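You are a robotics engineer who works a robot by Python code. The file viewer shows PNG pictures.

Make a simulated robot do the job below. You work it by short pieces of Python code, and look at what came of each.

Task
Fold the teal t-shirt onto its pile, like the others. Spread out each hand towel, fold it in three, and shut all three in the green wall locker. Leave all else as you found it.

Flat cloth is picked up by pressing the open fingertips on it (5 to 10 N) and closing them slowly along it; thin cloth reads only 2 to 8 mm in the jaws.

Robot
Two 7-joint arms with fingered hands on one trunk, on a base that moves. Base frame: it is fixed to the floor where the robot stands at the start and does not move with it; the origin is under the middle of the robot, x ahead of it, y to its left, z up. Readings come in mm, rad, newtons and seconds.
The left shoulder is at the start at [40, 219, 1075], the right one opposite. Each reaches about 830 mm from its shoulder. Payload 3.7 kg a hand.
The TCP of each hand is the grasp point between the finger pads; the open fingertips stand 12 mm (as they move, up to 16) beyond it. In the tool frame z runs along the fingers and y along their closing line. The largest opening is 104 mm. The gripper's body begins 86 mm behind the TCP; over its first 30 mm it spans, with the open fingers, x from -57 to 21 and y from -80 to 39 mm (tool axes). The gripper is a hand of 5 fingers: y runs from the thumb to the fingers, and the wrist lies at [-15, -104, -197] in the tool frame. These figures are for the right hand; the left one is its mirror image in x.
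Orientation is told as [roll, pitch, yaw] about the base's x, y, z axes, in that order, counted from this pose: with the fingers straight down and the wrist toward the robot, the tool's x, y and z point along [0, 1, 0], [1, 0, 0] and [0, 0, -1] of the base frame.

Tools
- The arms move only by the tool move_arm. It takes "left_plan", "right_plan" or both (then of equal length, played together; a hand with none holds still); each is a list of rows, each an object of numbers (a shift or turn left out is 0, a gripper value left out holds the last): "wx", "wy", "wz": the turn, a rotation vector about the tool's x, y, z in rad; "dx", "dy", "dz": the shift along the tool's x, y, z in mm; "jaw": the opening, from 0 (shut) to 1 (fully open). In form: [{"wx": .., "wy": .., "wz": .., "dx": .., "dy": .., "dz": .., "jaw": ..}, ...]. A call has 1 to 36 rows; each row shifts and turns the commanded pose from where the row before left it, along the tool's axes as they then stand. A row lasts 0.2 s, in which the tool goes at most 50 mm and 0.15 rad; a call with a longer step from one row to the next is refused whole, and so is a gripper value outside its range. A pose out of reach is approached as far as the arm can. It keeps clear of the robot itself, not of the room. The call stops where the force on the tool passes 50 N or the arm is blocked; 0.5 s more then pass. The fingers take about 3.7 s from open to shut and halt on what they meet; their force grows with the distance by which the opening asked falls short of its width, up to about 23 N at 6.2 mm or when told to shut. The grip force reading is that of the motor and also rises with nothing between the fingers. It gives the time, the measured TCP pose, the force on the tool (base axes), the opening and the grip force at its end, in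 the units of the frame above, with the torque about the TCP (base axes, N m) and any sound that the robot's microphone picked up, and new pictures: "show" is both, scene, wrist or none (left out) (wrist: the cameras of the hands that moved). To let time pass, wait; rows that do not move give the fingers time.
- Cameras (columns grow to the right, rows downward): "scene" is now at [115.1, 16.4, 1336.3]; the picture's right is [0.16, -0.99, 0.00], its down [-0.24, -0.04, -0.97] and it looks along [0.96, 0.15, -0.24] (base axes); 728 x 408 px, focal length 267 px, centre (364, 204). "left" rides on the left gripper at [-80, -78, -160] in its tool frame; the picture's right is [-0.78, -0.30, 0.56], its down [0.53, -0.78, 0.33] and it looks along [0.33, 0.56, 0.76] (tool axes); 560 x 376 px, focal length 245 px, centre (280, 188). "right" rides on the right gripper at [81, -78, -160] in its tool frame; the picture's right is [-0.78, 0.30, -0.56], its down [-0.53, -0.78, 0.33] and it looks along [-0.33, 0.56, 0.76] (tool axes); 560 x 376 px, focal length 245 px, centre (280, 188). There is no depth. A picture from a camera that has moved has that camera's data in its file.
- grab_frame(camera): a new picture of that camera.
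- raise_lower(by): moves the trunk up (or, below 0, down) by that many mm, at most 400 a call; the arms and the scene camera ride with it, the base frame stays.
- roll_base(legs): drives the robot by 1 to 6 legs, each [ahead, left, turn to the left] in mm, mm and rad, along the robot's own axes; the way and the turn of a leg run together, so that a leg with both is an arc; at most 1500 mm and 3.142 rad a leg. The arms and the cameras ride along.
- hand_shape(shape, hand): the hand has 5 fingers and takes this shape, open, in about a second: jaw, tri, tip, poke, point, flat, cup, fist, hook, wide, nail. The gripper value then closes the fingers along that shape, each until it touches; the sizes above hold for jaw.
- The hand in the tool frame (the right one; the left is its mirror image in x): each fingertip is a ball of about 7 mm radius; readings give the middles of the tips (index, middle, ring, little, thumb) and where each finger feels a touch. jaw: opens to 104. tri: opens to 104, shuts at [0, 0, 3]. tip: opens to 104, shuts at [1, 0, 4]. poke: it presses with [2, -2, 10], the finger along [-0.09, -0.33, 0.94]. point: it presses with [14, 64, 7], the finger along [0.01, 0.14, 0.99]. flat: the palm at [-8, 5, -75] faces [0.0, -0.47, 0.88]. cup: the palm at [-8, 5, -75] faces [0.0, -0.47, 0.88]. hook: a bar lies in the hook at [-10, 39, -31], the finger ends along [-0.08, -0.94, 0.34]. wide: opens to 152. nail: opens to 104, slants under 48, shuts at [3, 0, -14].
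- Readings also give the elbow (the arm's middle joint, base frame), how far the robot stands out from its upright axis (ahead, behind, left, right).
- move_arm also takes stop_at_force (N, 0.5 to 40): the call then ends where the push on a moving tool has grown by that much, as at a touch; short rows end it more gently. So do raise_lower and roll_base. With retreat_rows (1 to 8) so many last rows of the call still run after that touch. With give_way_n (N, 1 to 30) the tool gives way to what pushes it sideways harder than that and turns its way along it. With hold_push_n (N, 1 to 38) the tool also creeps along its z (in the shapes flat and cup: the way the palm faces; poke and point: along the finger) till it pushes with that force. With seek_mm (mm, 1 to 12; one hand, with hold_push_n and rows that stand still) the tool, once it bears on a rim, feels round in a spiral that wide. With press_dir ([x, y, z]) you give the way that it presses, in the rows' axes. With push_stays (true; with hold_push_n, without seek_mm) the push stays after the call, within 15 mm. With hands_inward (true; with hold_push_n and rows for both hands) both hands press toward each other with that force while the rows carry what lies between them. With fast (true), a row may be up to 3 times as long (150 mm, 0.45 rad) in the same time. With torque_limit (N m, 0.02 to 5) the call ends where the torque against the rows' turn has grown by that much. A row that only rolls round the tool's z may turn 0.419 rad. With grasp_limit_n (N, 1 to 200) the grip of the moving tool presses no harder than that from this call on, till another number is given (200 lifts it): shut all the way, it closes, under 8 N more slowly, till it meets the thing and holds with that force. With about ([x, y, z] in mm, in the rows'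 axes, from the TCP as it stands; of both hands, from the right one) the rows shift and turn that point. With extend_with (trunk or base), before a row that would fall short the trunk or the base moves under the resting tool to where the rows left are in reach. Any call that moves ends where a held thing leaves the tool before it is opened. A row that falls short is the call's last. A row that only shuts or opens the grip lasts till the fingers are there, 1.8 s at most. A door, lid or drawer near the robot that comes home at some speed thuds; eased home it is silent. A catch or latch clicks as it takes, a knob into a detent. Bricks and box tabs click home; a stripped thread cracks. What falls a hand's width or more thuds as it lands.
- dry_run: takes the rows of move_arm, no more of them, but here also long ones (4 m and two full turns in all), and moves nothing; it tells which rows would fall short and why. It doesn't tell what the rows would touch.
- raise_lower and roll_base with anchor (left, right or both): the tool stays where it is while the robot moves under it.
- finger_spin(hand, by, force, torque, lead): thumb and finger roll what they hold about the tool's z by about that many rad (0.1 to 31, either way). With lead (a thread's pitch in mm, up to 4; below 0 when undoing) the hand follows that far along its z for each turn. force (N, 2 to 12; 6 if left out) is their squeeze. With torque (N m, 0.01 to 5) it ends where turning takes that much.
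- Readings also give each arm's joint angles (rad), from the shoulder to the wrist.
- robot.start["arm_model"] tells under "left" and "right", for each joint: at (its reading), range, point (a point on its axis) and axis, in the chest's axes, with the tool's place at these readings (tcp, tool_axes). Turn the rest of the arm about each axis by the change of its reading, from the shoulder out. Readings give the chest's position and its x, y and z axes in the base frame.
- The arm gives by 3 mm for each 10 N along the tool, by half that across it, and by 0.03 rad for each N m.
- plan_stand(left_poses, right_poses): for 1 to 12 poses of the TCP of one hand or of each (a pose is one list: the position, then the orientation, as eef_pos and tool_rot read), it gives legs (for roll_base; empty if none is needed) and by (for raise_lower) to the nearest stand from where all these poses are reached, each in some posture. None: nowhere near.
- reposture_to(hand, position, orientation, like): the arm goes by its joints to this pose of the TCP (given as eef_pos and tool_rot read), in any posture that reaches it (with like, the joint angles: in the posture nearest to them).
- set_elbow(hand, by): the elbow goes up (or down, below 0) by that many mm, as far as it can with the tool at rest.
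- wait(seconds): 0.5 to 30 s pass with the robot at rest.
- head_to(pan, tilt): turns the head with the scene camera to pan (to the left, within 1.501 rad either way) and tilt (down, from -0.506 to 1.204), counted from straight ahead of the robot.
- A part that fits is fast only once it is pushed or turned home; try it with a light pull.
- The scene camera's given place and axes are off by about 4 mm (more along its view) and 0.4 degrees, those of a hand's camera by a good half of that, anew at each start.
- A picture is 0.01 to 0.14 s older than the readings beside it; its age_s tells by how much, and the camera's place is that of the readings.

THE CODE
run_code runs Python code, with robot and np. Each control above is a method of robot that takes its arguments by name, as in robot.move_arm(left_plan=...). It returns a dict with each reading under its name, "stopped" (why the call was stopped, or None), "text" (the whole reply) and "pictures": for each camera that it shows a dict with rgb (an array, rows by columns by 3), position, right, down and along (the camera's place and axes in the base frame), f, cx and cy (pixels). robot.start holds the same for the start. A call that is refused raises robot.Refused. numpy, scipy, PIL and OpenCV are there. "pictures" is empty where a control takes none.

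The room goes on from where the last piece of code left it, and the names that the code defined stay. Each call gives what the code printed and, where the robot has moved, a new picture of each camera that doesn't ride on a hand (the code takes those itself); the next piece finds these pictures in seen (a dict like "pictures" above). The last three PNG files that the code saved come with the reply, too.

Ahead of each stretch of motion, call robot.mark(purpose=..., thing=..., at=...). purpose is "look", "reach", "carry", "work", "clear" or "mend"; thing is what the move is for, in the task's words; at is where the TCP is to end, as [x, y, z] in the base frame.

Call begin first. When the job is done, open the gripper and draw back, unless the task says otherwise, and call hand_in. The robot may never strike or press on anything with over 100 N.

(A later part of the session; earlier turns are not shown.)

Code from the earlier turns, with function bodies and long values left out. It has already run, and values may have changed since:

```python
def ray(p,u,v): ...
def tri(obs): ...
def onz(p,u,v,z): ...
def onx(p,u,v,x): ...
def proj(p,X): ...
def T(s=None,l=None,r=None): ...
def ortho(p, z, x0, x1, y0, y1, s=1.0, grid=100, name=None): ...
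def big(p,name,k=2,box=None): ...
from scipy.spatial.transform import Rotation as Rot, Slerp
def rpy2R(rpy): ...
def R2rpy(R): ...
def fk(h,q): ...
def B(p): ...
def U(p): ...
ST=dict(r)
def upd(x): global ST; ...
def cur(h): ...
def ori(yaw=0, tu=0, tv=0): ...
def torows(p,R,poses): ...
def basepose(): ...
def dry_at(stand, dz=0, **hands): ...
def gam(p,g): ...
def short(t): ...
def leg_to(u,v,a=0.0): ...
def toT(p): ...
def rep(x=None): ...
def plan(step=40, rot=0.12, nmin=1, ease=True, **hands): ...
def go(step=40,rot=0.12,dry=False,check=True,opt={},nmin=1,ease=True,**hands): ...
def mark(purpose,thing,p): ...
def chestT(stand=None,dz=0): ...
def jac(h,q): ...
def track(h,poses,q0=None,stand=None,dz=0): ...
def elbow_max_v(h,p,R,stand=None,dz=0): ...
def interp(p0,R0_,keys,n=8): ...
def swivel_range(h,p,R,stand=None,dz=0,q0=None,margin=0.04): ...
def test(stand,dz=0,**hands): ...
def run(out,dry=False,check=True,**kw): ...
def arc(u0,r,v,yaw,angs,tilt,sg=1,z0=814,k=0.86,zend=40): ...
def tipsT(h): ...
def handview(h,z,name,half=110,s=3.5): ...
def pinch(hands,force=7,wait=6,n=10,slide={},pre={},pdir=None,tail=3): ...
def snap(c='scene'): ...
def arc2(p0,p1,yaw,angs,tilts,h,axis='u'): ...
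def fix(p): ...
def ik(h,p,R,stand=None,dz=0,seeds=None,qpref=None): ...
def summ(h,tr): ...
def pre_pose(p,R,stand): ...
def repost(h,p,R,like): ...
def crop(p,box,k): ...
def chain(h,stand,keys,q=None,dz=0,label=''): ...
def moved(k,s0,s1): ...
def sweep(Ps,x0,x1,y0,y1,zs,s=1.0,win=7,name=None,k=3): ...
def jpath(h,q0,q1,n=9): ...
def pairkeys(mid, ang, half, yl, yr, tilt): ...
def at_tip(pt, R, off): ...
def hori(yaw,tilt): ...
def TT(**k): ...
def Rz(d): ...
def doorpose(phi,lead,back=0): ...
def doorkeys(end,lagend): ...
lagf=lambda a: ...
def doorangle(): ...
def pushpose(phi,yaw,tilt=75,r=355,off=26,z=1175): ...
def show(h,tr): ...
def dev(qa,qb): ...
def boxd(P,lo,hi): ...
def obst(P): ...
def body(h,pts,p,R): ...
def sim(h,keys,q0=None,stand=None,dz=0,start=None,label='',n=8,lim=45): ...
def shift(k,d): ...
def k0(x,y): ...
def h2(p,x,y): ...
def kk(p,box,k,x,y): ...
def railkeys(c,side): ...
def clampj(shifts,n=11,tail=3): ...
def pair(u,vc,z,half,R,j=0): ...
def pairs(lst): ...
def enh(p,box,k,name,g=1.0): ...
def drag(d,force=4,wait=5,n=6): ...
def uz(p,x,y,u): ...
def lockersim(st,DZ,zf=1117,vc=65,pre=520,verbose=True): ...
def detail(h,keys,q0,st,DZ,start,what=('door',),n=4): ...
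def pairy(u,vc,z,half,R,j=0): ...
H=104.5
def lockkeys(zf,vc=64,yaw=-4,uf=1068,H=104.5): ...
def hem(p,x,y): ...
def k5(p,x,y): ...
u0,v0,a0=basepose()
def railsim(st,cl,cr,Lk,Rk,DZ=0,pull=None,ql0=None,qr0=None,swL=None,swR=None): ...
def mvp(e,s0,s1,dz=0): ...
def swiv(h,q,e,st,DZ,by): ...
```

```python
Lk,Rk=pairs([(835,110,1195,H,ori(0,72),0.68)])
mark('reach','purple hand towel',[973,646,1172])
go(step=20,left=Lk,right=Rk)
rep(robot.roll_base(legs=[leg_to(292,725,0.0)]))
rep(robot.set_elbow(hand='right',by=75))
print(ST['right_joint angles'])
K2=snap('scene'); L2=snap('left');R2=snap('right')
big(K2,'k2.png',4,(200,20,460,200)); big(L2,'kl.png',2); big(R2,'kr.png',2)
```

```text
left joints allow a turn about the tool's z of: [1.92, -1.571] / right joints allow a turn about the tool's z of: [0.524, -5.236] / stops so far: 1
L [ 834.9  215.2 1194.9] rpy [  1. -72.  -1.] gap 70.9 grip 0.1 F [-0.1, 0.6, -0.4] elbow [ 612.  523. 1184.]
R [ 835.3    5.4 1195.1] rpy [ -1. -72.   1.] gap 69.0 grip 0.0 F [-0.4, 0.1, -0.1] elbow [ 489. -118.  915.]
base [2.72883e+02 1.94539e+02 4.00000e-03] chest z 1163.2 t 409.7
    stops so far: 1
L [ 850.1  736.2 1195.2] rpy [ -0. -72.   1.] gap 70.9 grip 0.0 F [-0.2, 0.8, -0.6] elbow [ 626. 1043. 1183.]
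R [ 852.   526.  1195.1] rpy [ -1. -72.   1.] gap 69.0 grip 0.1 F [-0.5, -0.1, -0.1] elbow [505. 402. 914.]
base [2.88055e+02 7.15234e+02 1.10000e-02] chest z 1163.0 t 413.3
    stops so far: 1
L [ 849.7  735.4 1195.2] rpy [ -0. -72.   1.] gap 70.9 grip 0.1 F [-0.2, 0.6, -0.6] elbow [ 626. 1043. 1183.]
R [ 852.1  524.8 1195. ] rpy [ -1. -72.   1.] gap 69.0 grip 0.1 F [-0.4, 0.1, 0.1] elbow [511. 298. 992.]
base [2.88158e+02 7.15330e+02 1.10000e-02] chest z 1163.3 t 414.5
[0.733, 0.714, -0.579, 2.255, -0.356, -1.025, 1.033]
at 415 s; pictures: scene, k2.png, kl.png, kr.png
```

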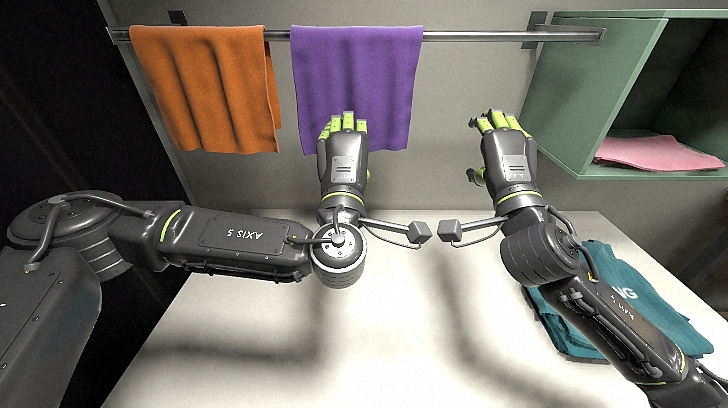

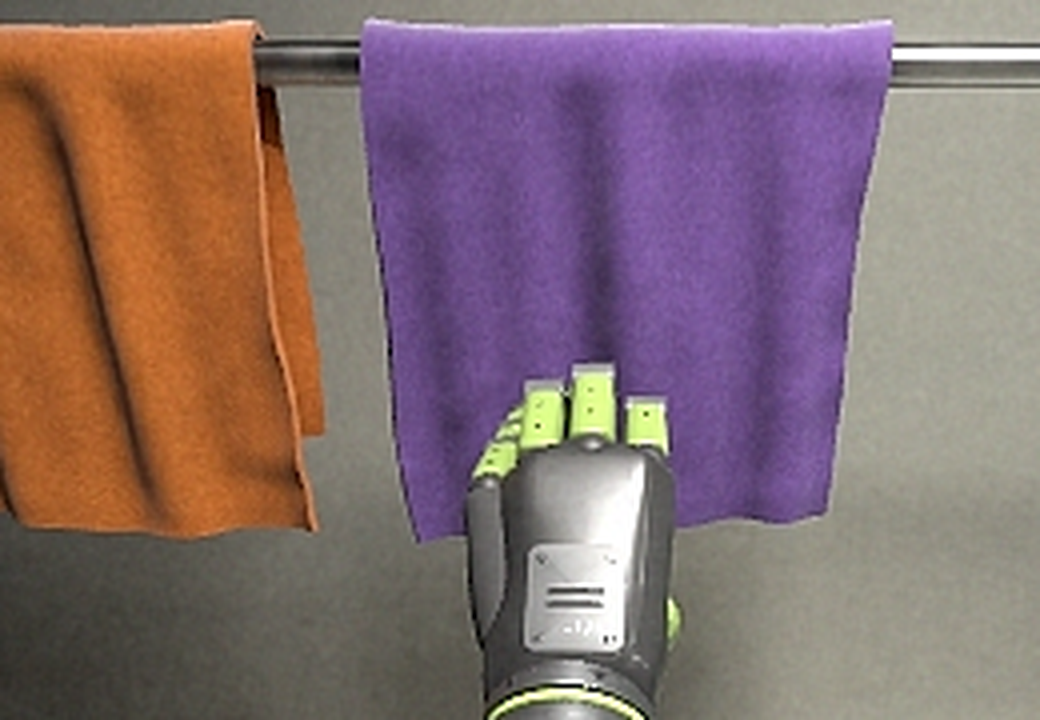

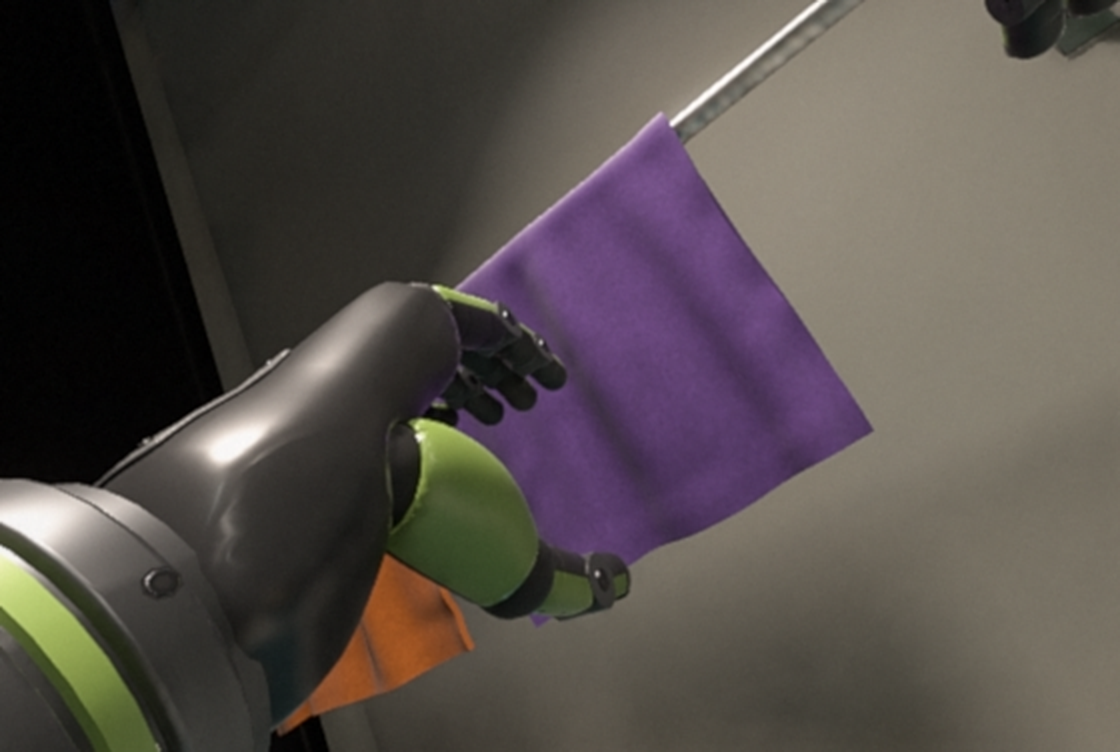

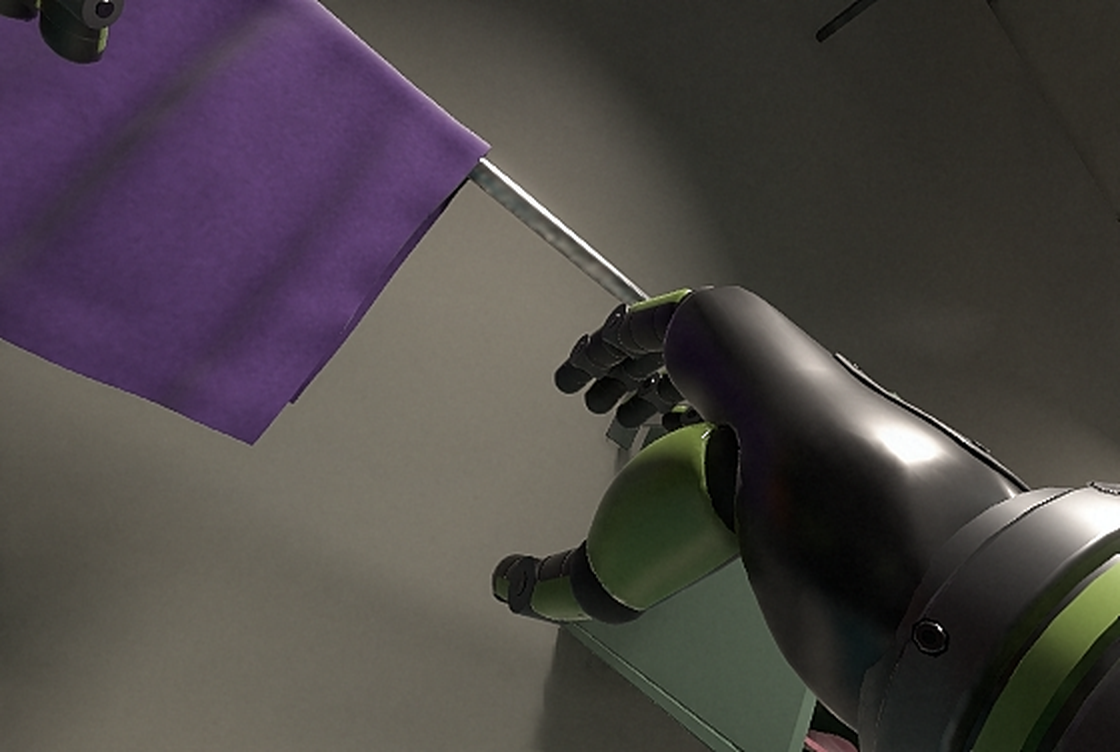

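```python
b=(200,20)
cL=tri([kk(K2,b,4,418,542),h2(L2,538,628)]); cR=tri([kk(K2,b,4,826,515),h2(L2,873,430),h2(R2,253,445)])
print(cL,cR, tri([kk(K2,b,4,826,515),h2(R2,253,445)]))
print('orange R',tri([kk(K2,b,4,314,531),h2(L2,473,649)]))
print('orange L',tri([(K2,180,151),h2(L2,280,737)]))
```

```text
(array([ 960.5,  858.7, 1132.5]), [0.2, 0.2]) (array([ 972.5,  628. , 1145.3]), [1.1, 3.8, 2.8]) (array([ 976.5,  626.4, 1142.9]), [0.1, 0.1])
orange R (array([ 964.8,  918.1, 1137.4]), [0.5, 0.5])
orange L (array([ 960.2, 1138.7, 1141.7]), [0.3, 0.3])
at 415 s; pictures: none, as the robot has not moved
```

```python
Lk=railkeys([963,863,1133],1); Rk=railkeys([974,623,1144],-1)
Lk=[(np.array([862,800,1165.]),ori(0,98),0.68)]+Lk; Rk=[(np.array([868,592,1172.]),ori(0,98),0.68)]+Rk
sim('left',Lk,lim=70); sim('right',Rk)
mark('reach','purple hand towel',Rk[-1][0])
go(step=25,left=Lk,right=Rk)
L3=snap('left');R3=snap('right'); enh(L3,(0,0,560,376),2,'kl.png',0.7); enh(R3,(0,0,560,376),2,'kr.png',0.7)
```

```text
left err 0.002 margins [1.35 0.65 0.56 0.49 1.59 0.19 0.42] q_end [ 1.36  0.24 -1.95  0.86 -1.24 -1.72  2.59] elbow end [ 629.  997. 1092.] max v 1079.0 min z 1087.0
       near: {}
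   right err 0.002 margins [1.68 0.47 1.66 0.29 0.67 0.7  0.4 ] q_end [ 1.01  0.07 -0.91  0.75 -2.19 -1.3   2.6 ] elbow end [ 606.  493. 1005.] max v 493.0 min z 914.0
       near: {}
    left joints allow a turn about the tool's z of: [5.585, -0.698] / right joints allow a turn about the tool's z of: [0.698, -2.269] / stops so far: 1
L [ 967.3  845.6 1157.2] rpy [-180.  -58.  180.] gap 69.7 grip 0.0 F [-0.3, 0.7, -0.5] elbow [ 625. 1009. 1080.]
R [ 978.   642.6 1168.6] rpy [-180.  -58. -180.] gap 67.8 grip 0.0 F [-0.3, 0.0, -0.2] elbow [ 605.  485. 1003.]
base [2.88158e+02 7.15330e+02 1.10000e-02] chest z 1163.0 t 418.0
at 418 s; pictures: scene, kl.png, kr.png
```

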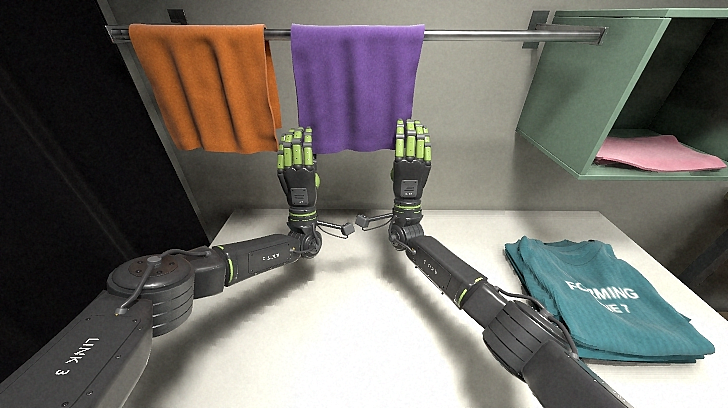

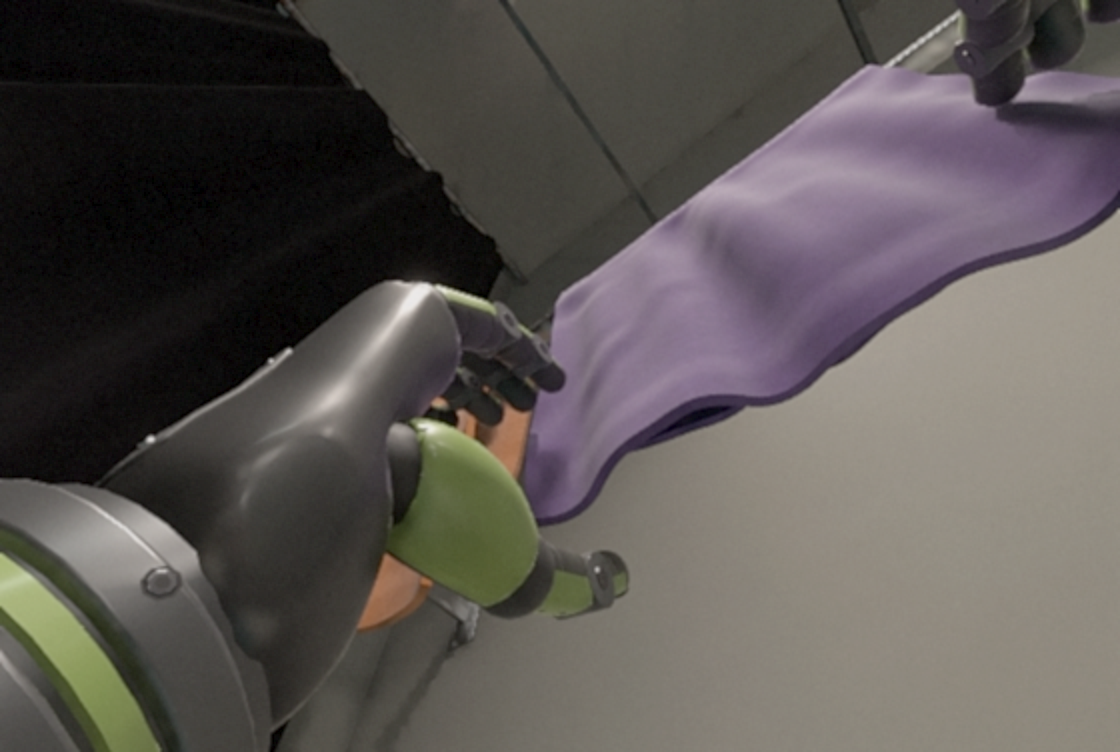

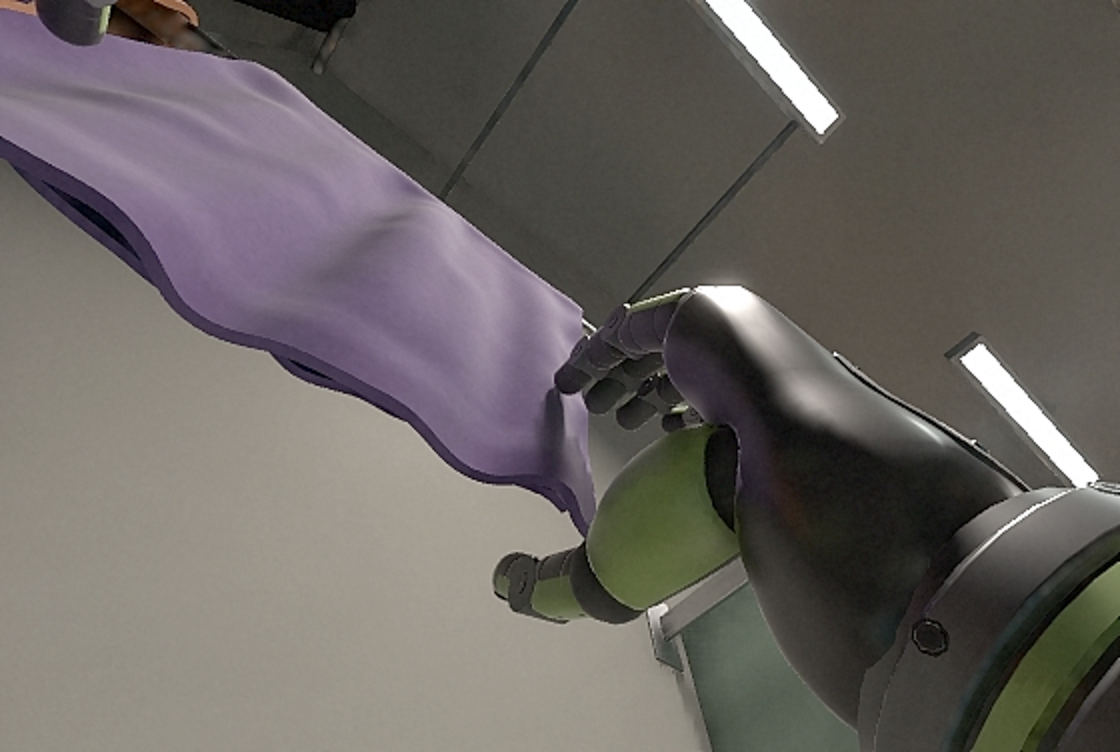

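```python
for x,y in [(586,532),(572,503),(550,484),(500,480),(460,462)]: print('R hem',np.round(onz(*h2(R3,x,y),1144)))
print('R back',np.round(onz(*h2(R3,566,510),1174)))
for x,y in [(540,523),(570,515),(595,490),(620,455)]: print('L hem',np.round(onz(*h2(L3,x,y),1134)))
print(np.round(tipsT('left'))[[0,1,4]]); print(np.round(tipsT('right'))[[0,1,4]])
```

```text
R hem [ 977.  628. 1144.]
R hem [ 970.  641. 1144.]
R hem [ 968.  652. 1144.]
R hem [ 976.  666. 1144.]
R hem [ 978.  681. 1144.]
R back [ 995.  621. 1174.]
L hem [ 968.  859. 1134.]
L hem [ 971.  848. 1134.]
L hem [ 967.  834. 1134.]
L hem [ 960.  818. 1134.]
[[ 948.  840. 1195.]
 [ 948.  856. 1195.]
 [ 992.  845. 1124.]]
[[ 959.  649. 1207.]
 [ 959.  631. 1206.]
 [1002.  643. 1134.]]
at 418 s; pictures: none, as the robot has not moved
```

```python
clampj({'left':[4,0,4],'right':[-1,0,2]},n=11,tail=2)
print(ST['left_finger_gap'],ST['right_finger_gap'])
L3=snap('left');R3=snap('right'); enh({'rgb':np.hstack([L3['rgb'],R3['rgb']])},(0,0,1120,376),1,'kl.png',0.7)
assert min(ST['left_finger_gap'],ST['right_finger_gap'])>2
u0,v0,a0=basepose(); H=108
Lk,Rk=pairs([(900,736,1200,105,ori(0,112)),(805,v0,1282,H,ori(0,92))])
sim('left',Lk,lim=70); sim('right',Rk)
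mark('carry','purple hand towel',[545,392,1282])
go(step=22,left=Lk,right=Rk)
A1=snap('scene')
```

```text
left_mean force: [-0.32, 0.78, -0.67] / right_mean force: [-0.45, 0.01, 0.08] / left joints allow a turn about the tool's z of: [5.585, -0.698] / right joints allow a turn about the tool's z of: [0.698, -2.269] / stops so far: 1
L [ 971.2  845.1 1161.9] rpy [-180.  -58.  180.] gap 6.5 grip 23.4 F [-0.4, 0.8, -0.5] elbow [ 625. 1007. 1081.]
R [ 976.6  642.4 1170.9] rpy [-180.  -58. -180.] gap 7.0 grip 22.9 F [-0.3, 0.2, 0.1] elbow [ 606.  484. 1003.]
base [2.88158e+02 7.15330e+02 1.10000e-02] chest z 1163.0 t 422.8
6.5 7.0
   left err 0.002 margins [1.34 0.71 0.77 0.27 1.51 0.37 0.49] q_end [ 1.62  0.71 -1.6   2.24 -0.65 -1.55  1.62] elbow end [ 577. 1130. 1177.] max v 1130.0 min z 1085.0
       near: {'curt': (47, 'upper')}
   right err 0.0 margins [1.77 0.53 1.64 0.25 0.72 0.77 0.48] q_end [ 0.72  0.3  -0.57  2.26 -0.76 -0.9   0.85] elbow end [546. 418. 944.] max v 475.0 min z 920.0
       near: {}
    left joints allow a turn about the tool's z of: [2.094, -2.094] / right joints allow a turn about the tool's z of: [0.698, -5.585] / stops so far: 1
L [ 804.3  823.7 1281.9] rpy [-178.  -88.  178.] gap 3.8 grip 23.2 F [-0.3, 0.2, -0.9] elbow [ 577. 1130. 1182.]
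R [ 804.4  608.1 1282.1] rpy [ 177.  -88. -177.] gap 5.5 grip 22.9 F [-0.1, 0.6, -0.1] elbow [546. 424. 939.]
base [2.88158e+02 7.15330e+02 1.10000e-02] chest z 1162.1 t 426.0
at 426 s; pictures: scene, kl.png
```

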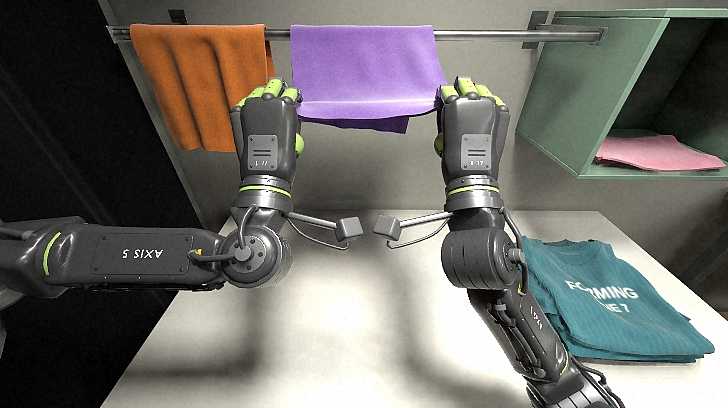

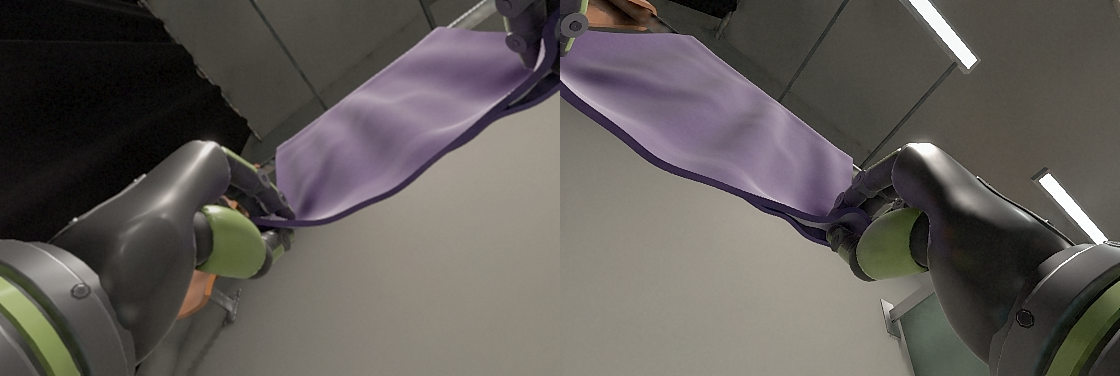

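```python
rep(robot.roll_base(legs=[leg_to(30,520,0.0)]))
A3=snap('scene'); big(A3,'a1.png',2)
```

```text
stops so far: 1
L [ 552.7  629.3 1280.5] rpy [-176.  -88.  175.] gap 3.8 grip 22.9 F [-0.1, 0.0, -0.9] elbow [ 325.  935. 1181.]
R [ 551.1  413.1 1281.4] rpy [-178.  -88.  178.] gap 5.3 grip 22.7 F [0.0, 1.3, -1.0] elbow [290. 229. 940.]
base [ 34.074 523.098   0.   ] chest z 1162.1 t 428.3
at 429 s; pictures: scene, a1.png
```

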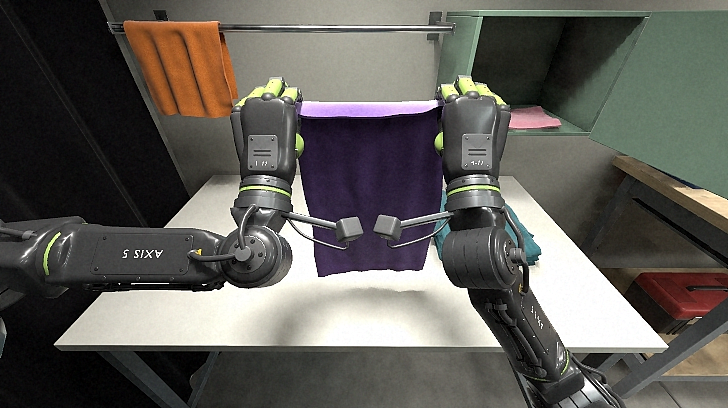

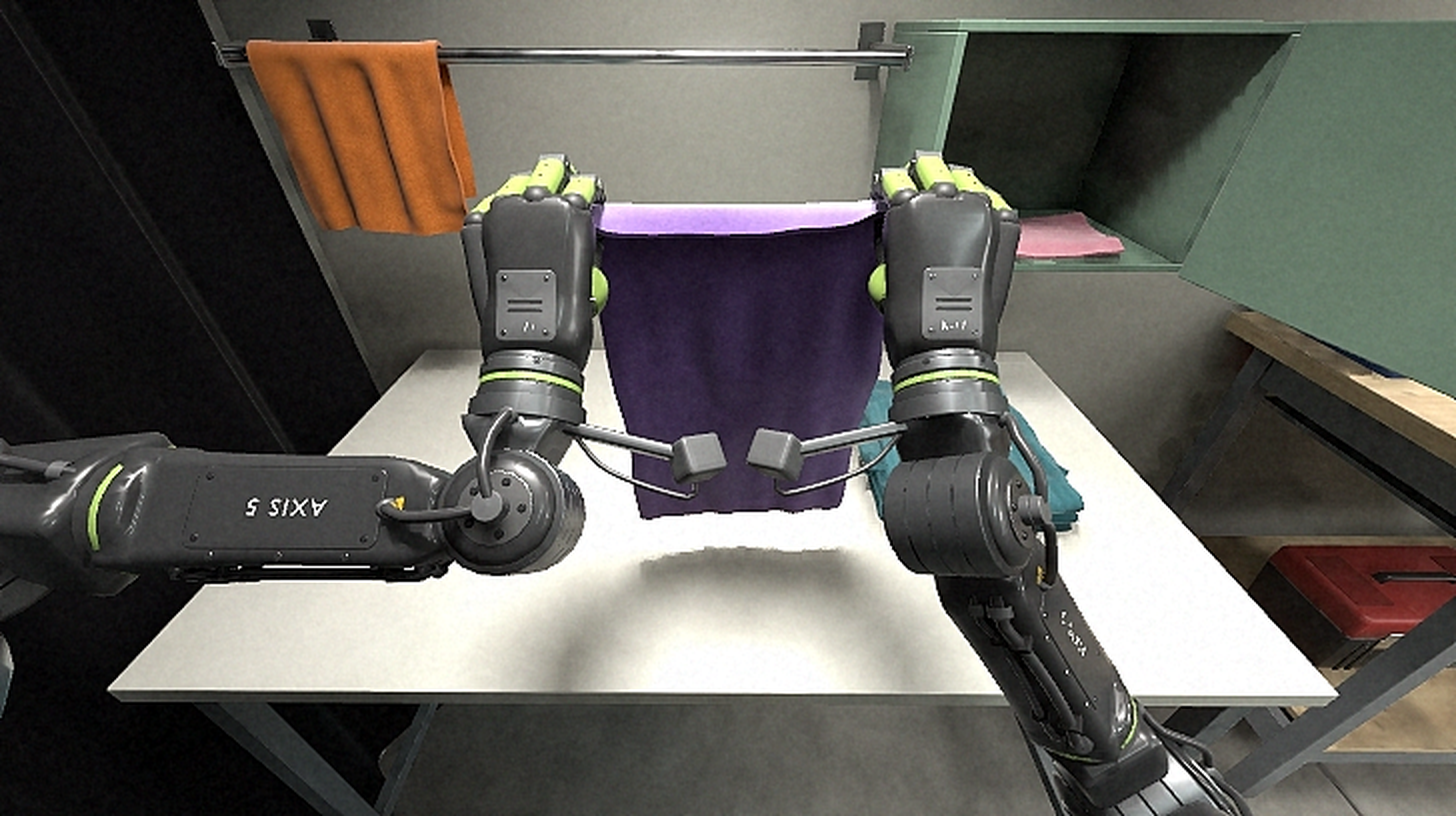

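```python
A3=snap('scene'); big(A3,'a1.png',1)
VC=521; H=108
Lk,Rk=pairs([(720,VC,1270,H,ori(0,86)),(856,VC,1232,H,ori(0,80))])
ql,el=sim('left',Lk); qr,er=sim('right',Rk)
L2_,R2_=pairs([(826,VC,1195,H,ori(0,76)),(655,VC,1025,H,ori(0,58)),(500,VC,868,H,ori(0,40)),(459,VC,828,H,ori(0,35))])
sim('left',L2_,q0=ql,start=el); sim('right',R2_,q0=qr,start=er)
mark('carry','purple hand towel',Rk[-1][0])
go(step=24,left=Lk,right=Rk)
A4=snap('scene'); big(A4,'a2.png',2)
```

```text
left err 0.002 margins [1.32 0.61 0.92 0.34 2.16 0.5  0.8 ] q_end [ 1.6   0.21 -1.64  0.79 -0.7  -0.75  2.2 ] elbow end [ 388.  789. 1171.] max v 934.0 min z 1171.0
       near: {}
   right err 0.002 margins [1.76 0.37 2.01 0.33 1.32 1.16 1.23] q_end [ 1.21 -0.03 -0.36  0.8  -1.54 -0.29  1.77] elbow end [ 377.  321. 1068.] max v 321.0 min z 945.0
       near: {}
   left err 0.0 margins [1.37 0.63 0.62 0.32 2.18 0.36 0.82] q_end [ 1.01  0.66 -1.95  2.19 -0.46 -1.64  1.87] elbow end [ 292.  922. 1018.] max v 925.0 min z 1018.0
       near: {}
   right err 0.002 margins [1.01 0.35 1.93 0.31 1.38 1.04 1.33] q_end [-0.14  0.35 -0.63  2.2  -0.71 -0.96  0.92] elbow end [ 49. 206. 861.] max v 326.0 min z 859.0
       near: {}
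    left joints allow a turn about the tool's z of: [1.222, -1.047] / right joints allow a turn about the tool's z of: [1.222, -1.92] / stops so far: 1
L [ 853.7  626.6 1233.3] rpy [  0. -80.  -0.] gap 4.0 grip 22.8 F [-0.4, -0.2, -0.9] elbow [ 387.  795. 1169.]
R [ 854.   412.4 1232.8] rpy [  1. -80.  -1.] gap 5.5 grip 22.8 F [-0.6, 1.1, -0.3] elbow [ 378.  300. 1068.]
base [ 33.866 522.905   0.   ] chest z 1162.4 t 435.5
at 436 s; pictures: scene, a1.png, a2.png
```

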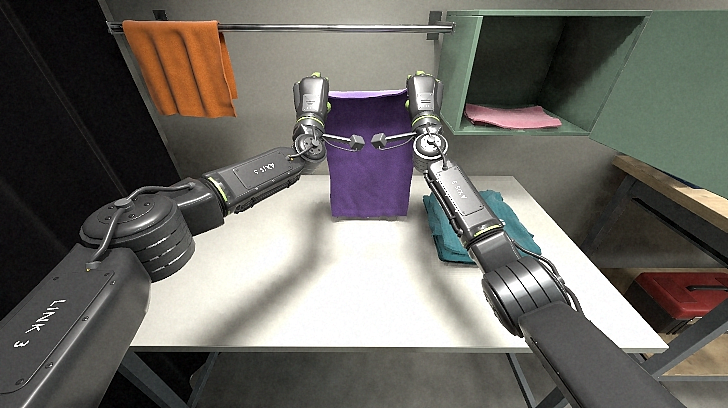

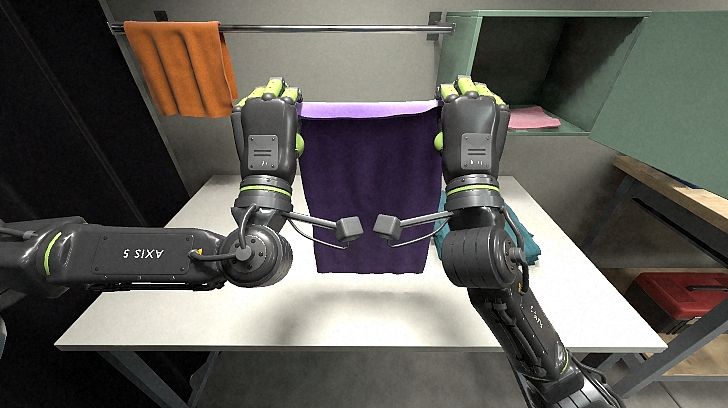

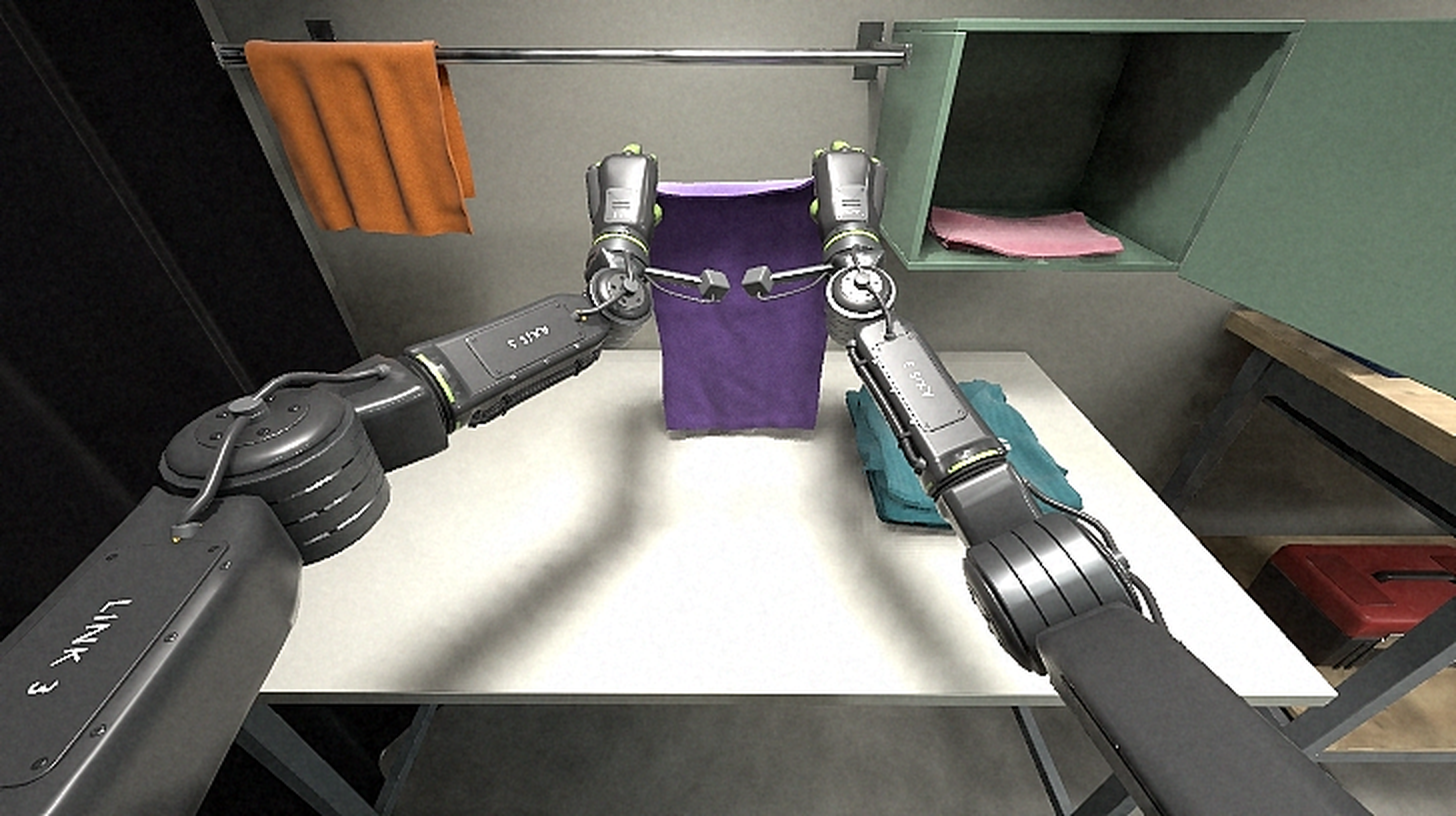

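```python
A4=snap('scene'); print([np.round(onx(A4,370,215,u)) for u in (850,866,880)]); enh(A4,(300,170,440,240),6,'a1.png',1)
mark('work','purple hand towel',R2_[-1][0])
go(step=22,left=L2_,right=R2_)
A9=snap('scene'); ortho(A9,805,380,920,300,720,s=1.7,grid=50,name='o.png')
```

```text
[array([850., 508., 850.]), array([866., 507., 838.]), array([880., 507., 827.])]
    left joints allow a turn about the tool's z of: [1.745, -1.571] / right joints allow a turn about the tool's z of: [1.047, -5.585] / stops so far: 1
L [459.2 630.1 828.6] rpy [ -0. -35.  -0.] gap 4.0 grip 22.7 F [0.1, -0.3, -0.3] elbow [ 290.  924. 1020.]
R [458.6 413.  829.8] rpy [ -0. -35.   0.] gap 5.3 grip 23.2 F [-0.5, 1.2, 0.0] elbow [ 86. 169. 875.]
base [ 33.866 522.905   0.   ] chest z 1162.1 t 445.8
at 446 s; pictures: scene, a1.png, o.png
```

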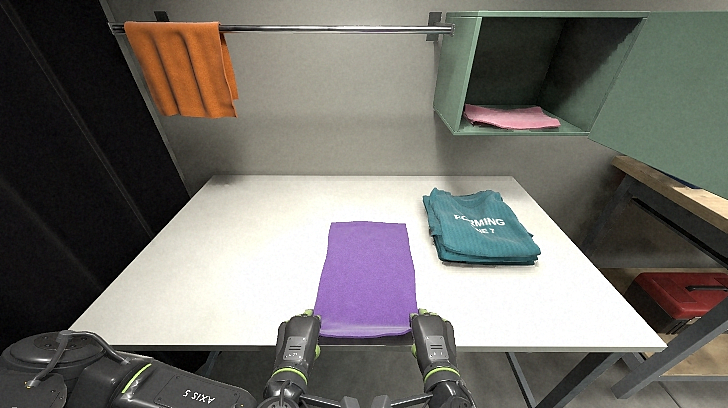

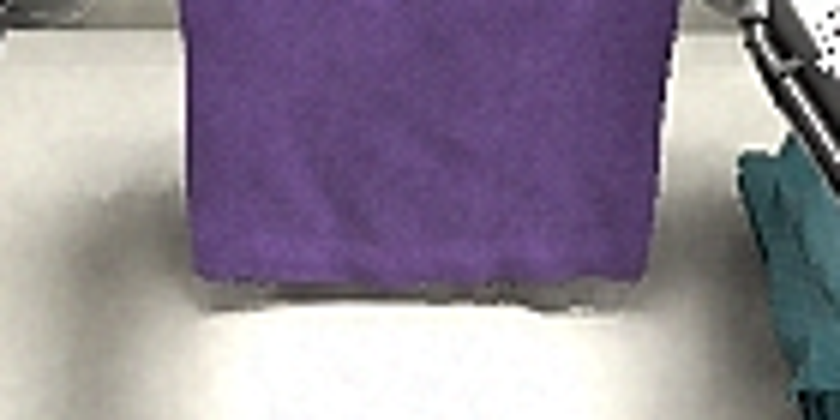

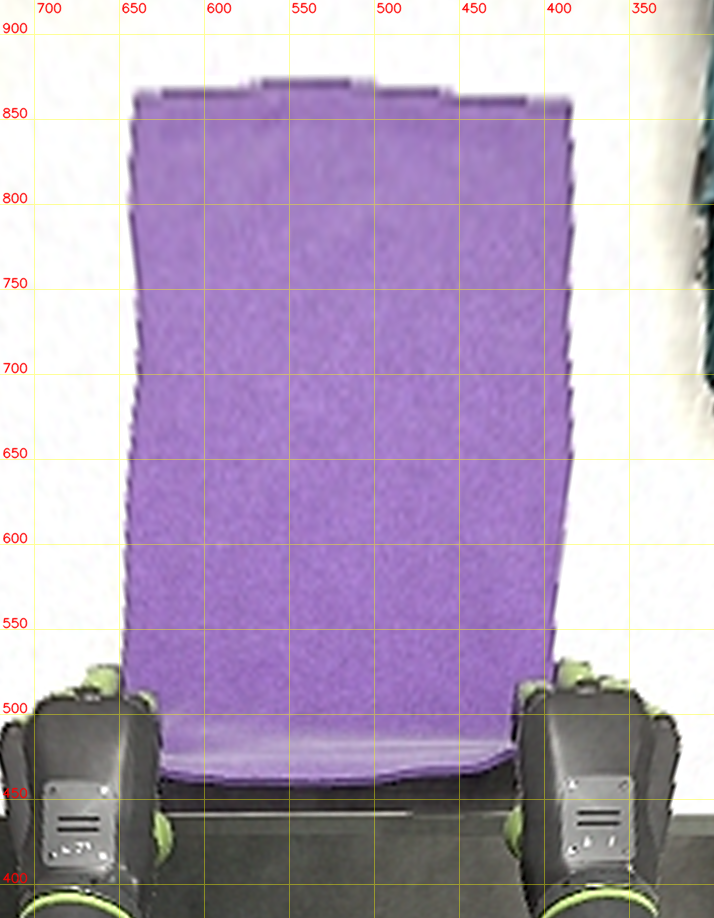

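```python
Lk,Rk=pairs([(452,VC,829,H,ori(0,36),0.18),(436,VC,827,H,ori(0,40),0.34),(420,VC,816,H,ori(0,50),0.46),(416,VC,807,H,ori(0,62),0.48)])
sim('left',Lk); sim('right',Rk)
mark('clear','purple hand towel',Rk[-1][0])
go(step=7,nmin=10,ease=False,left=Lk,right=Rk)
rep(robot.wait(seconds=1.0))
A9=snap('scene'); ortho(A9,805,380,920,300,720,s=1.7,grid=50,name='o.png')
L3=snap('left');R3=snap('right'); enh(L3,(0,0,560,376),2,'kl.png',0.7); enh(R3,(0,0,560,376),2,'kr.png',0.7)
```

```text
left err 0.001 margins [1.94 0.92 0.4  0.31 1.76 0.07 0.99] q_end [ 0.79  0.52 -2.17  1.9  -1.1  -1.94  2.02] elbow end [268. 886. 956.] max v 923.0 min z 956.0
       near: {}
   right err 0.002 margins [0.94 0.89 1.65 0.3  1.13 0.92 1.11] q_end [-0.2   0.51 -0.91  1.91 -1.73 -1.03  1.89] elbow end [ 31. 164. 880.] max v 170.0 min z 875.0
       near: {}
    left joints allow a turn about the tool's z of: [4.712, -2.443] / right joints allow a turn about the tool's z of: [1.745, -4.712] / stops so far: 1
L [415.6 629.4 806.4] rpy [ -0. -62.   0.] gap 48.6 grip 0.0 F [-0.1, 0.6, -0.4] elbow [222. 906. 935.]
R [415.5 413.2 806.8] rpy [  0. -62.  -0.] gap 48.8 grip 0.0 F [-0.6, 0.1, 0.0] elbow [ 30. 165. 880.]
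base [ 33.866 522.905   0.   ] chest z 1162.1 t 448.9
    left_mean force: [-0.05, 0.66, -0.42] / right_mean force: [-0.56, 0.04, 0.0] / stops so far: 1
L [415.6 629.3 806.5] rpy [ -0. -62.   0.] gap 48.6 grip 0.1 F [0.0, 0.7, -0.4] elbow [222. 906. 935.]
R [415.5 413.1 806.8] rpy [  0. -62.  -0.] gap 48.8 grip 0.0 F [-0.6, 0.1, 0.1] elbow [ 30. 165. 880.]
base [ 33.866 522.905   0.   ] chest z 1162.1 t 450.0
at 450 s; pictures: scene, o.png, kl.png, kr.png
```

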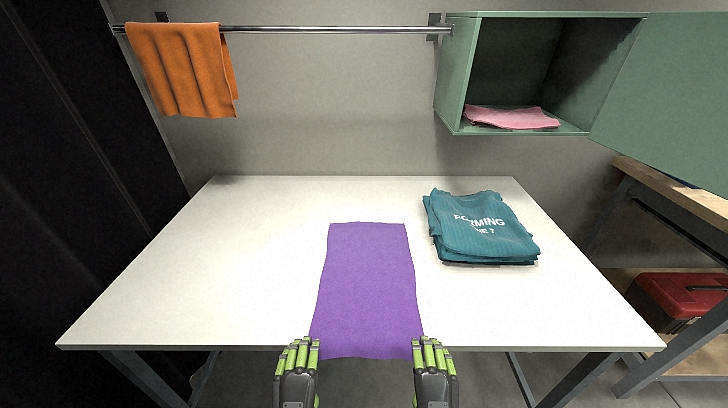

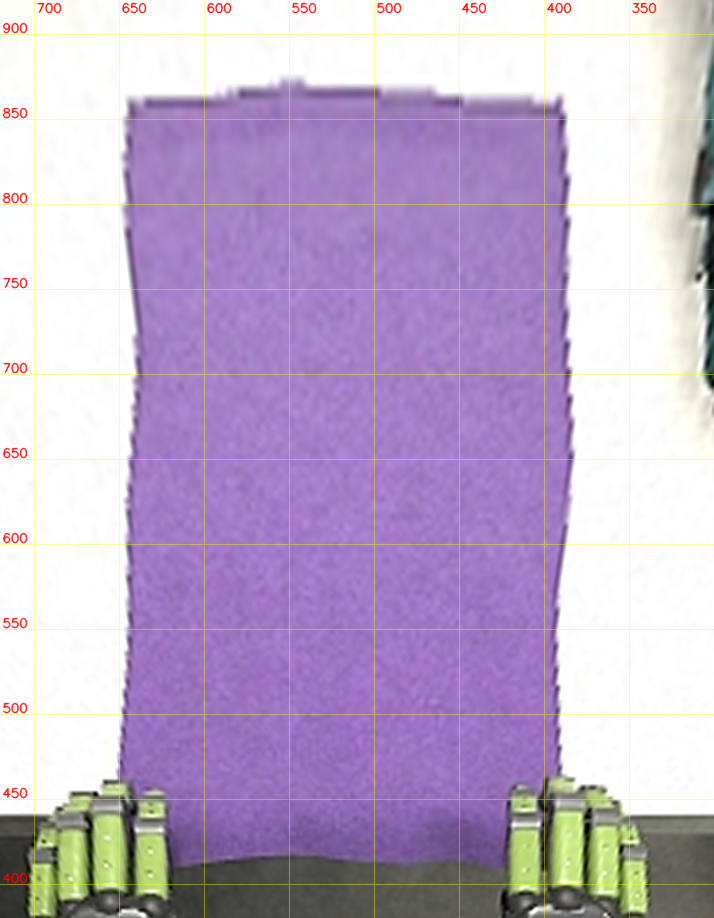

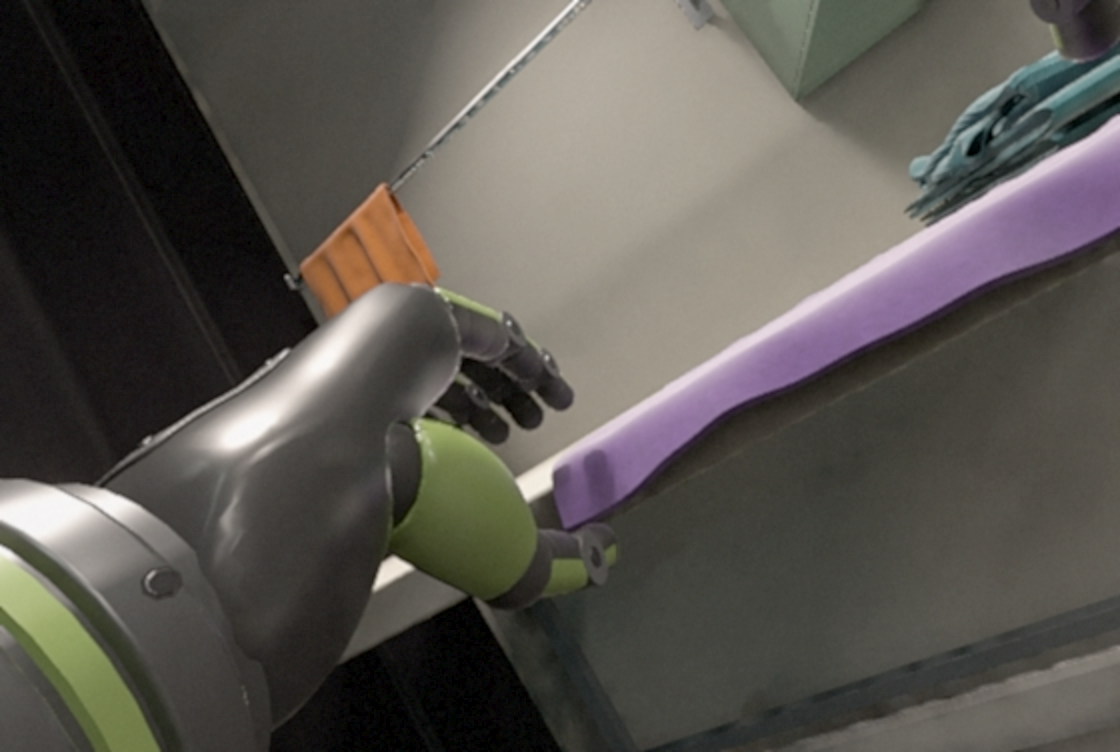

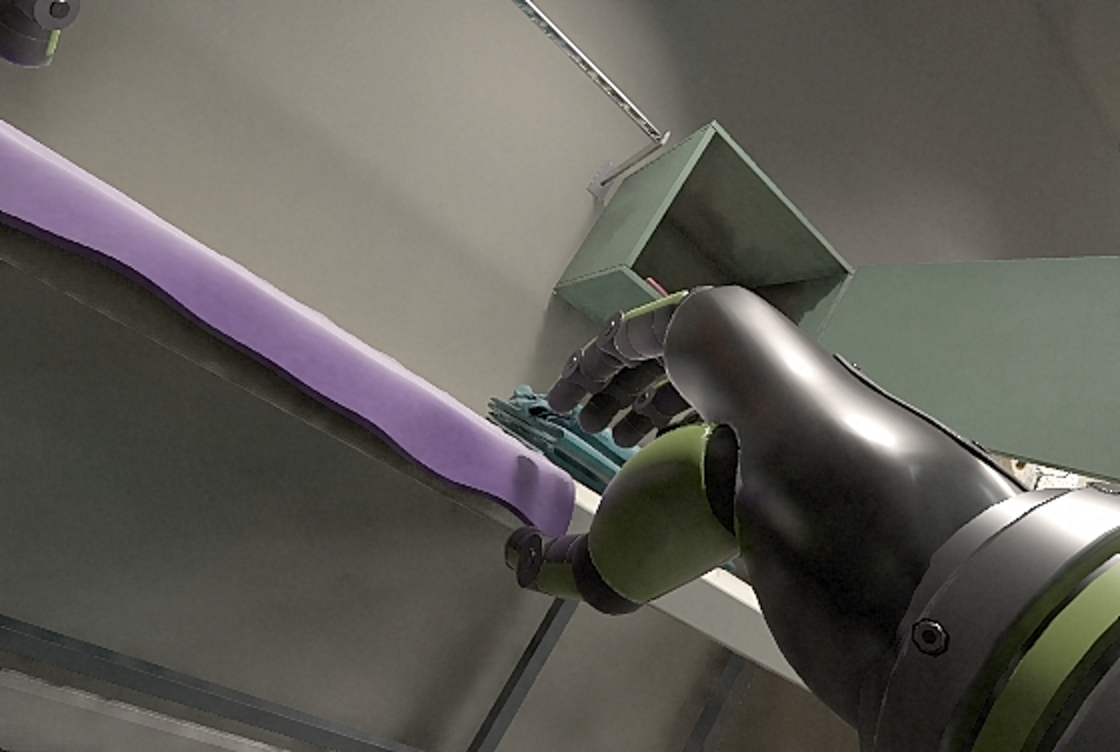

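```python
print('scene',[np.round(onz(A9,322,359.5,z)) for z in (805,795,785,778)],[np.round(onz(A9,408,360,z)) for z in (805,795,785,778)])
for nm,p,pts in (('L',L3,dict(corner=(565,528),hem=(610,510))),('R',R3,dict(corner=(560,540),hem=(510,510)))):
    for k,(x,y) in pts.items(): print(nm,k,[uz(*h2(p,x,y),u) for u in (412,422,432)])
print('edge',np.round(onz(*h2(L3,535,497),800)),np.round(onz(*h2(R3,590,520),800)),[np.round(onz(A9,x,346.2,800)) for x in (250,480)])
Lk,Rk=pairs([(418,VC,800,H,ori(0,74),0.52),(430,VC,800,H,ori(0,84),0.52)])
sim('left',Lk); sim('right',Rk); go(dry=True,step=10,left=Lk,right=Rk)
```

```text
scene [array([411., 612., 805.]), array([416., 614., 795.]), array([420., 616., 785.]), array([424., 617., 778.])] [array([411., 433., 805.]), array([416., 431., 795.]), array([420., 430., 785.]), array([423., 429., 778.])]
L corner [array([412. , 643.4, 786.4]), array([422. , 648.8, 785. ]), array([432. , 654.2, 783.5])]
L hem [array([412. , 623.3, 784.3]), array([422. , 627.5, 782.7]), array([432. , 631.8, 781. ])]
R corner [array([412. , 395.5, 784.7]), array([422. , 389.8, 783.1]), array([432. , 384.1, 781.4])]
R hem [array([412. , 420.3, 785.6]), array([422. , 416.1, 784. ]), array([432. , 411.8, 782.4])]
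edge [457. 673. 800.] [381. 407. 800.] [array([440., 775., 800.]), array([443., 271., 800.])]
   left err 0.001 margins [1.71 0.85 0.63 0.64 1.35 0.08 0.86] q_end [ 0.56  0.45 -1.93  1.46 -1.51 -1.92  2.14] elbow end [223. 865. 910.] max v 904.0 min z 910.0
       near: {}
   right err 0.001 margins [0.96 0.81 1.56 0.63 0.73 0.65 0.71] q_end [-0.04  0.41 -1.01  1.47 -2.14 -1.36  2.3 ] elbow end [ 73. 193. 865.] max v 193.0 min z 865.0
       near: {}
4 rows; DRY: every row is in reach
at 450 s; pictures: scene
```

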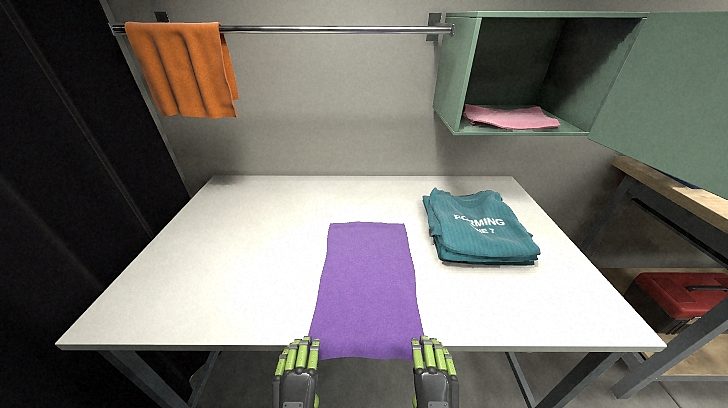

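```python
VC=519.5; H=110
Lk,Rk=pairs([(418,VC,800,H,ori(0,74),0.52),(431,VC,800,H,ori(0,84),0.52)])
Rk[-1]=(np.array([429,409.5,799.]),ori(0,84),0.52)
mark('reach','purple hand towel',Rk[-1][0])
go(step=10,left=Lk,right=Rk)
clampj({'left':[0,0,2],'right':[0,0,2]},n=8,tail=1)
L3=snap('left');R3=snap('right'); enh(L3,(0,0,560,376),2,'kl.png',0.7); enh(R3,(0,0,560,376),2,'kr.png',0.7)
A9=snap('scene'); ortho(A9,805,380,920,300,720,s=1.7,grid=50,name='o.png')
```

```text
left joints allow a turn about the tool's z of: [4.189, -1.222] / right joints allow a turn about the tool's z of: [1.222, -2.443] / stops so far: 1
L [431.6 628.5 800.1] rpy [  1. -84.  -1.] gap 53.0 grip 0.0 F [-0.3, 0.8, -0.3] elbow [182. 874. 895.]
R [428.7 409.6 799.1] rpy [  0. -84.  -0.] gap 53.4 grip 0.2 F [-0.7, 0.2, 0.1] elbow [ 73. 189. 865.]
base [ 33.866 522.905   0.   ] chest z 1161.7 t 451.3
    left_mean force: [-0.2, 0.73, -0.6] / right_mean force: [-0.32, 0.2, 0.02] / left joints allow a turn about the tool's z of: [4.189, -1.222] / right joints allow a turn about the tool's z of: [1.222, -2.443] / stops so far: 1
L [432.  629.6 801.9] rpy [  1. -84.  -1.] gap 5.5 grip 23.1 F [-0.4, 0.7, -0.3] elbow [184. 876. 896.]
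R [428.8 409.4 801.1] rpy [ -0. -84.   0.] gap 4.0 grip 23.4 F [-0.4, 0.3, 0.2] elbow [ 72. 188. 866.]
base [ 33.866 522.905   0.   ] chest z 1161.7 t 455.2
at 456 s; pictures: scene, kl.png, kr.png, o.png
```

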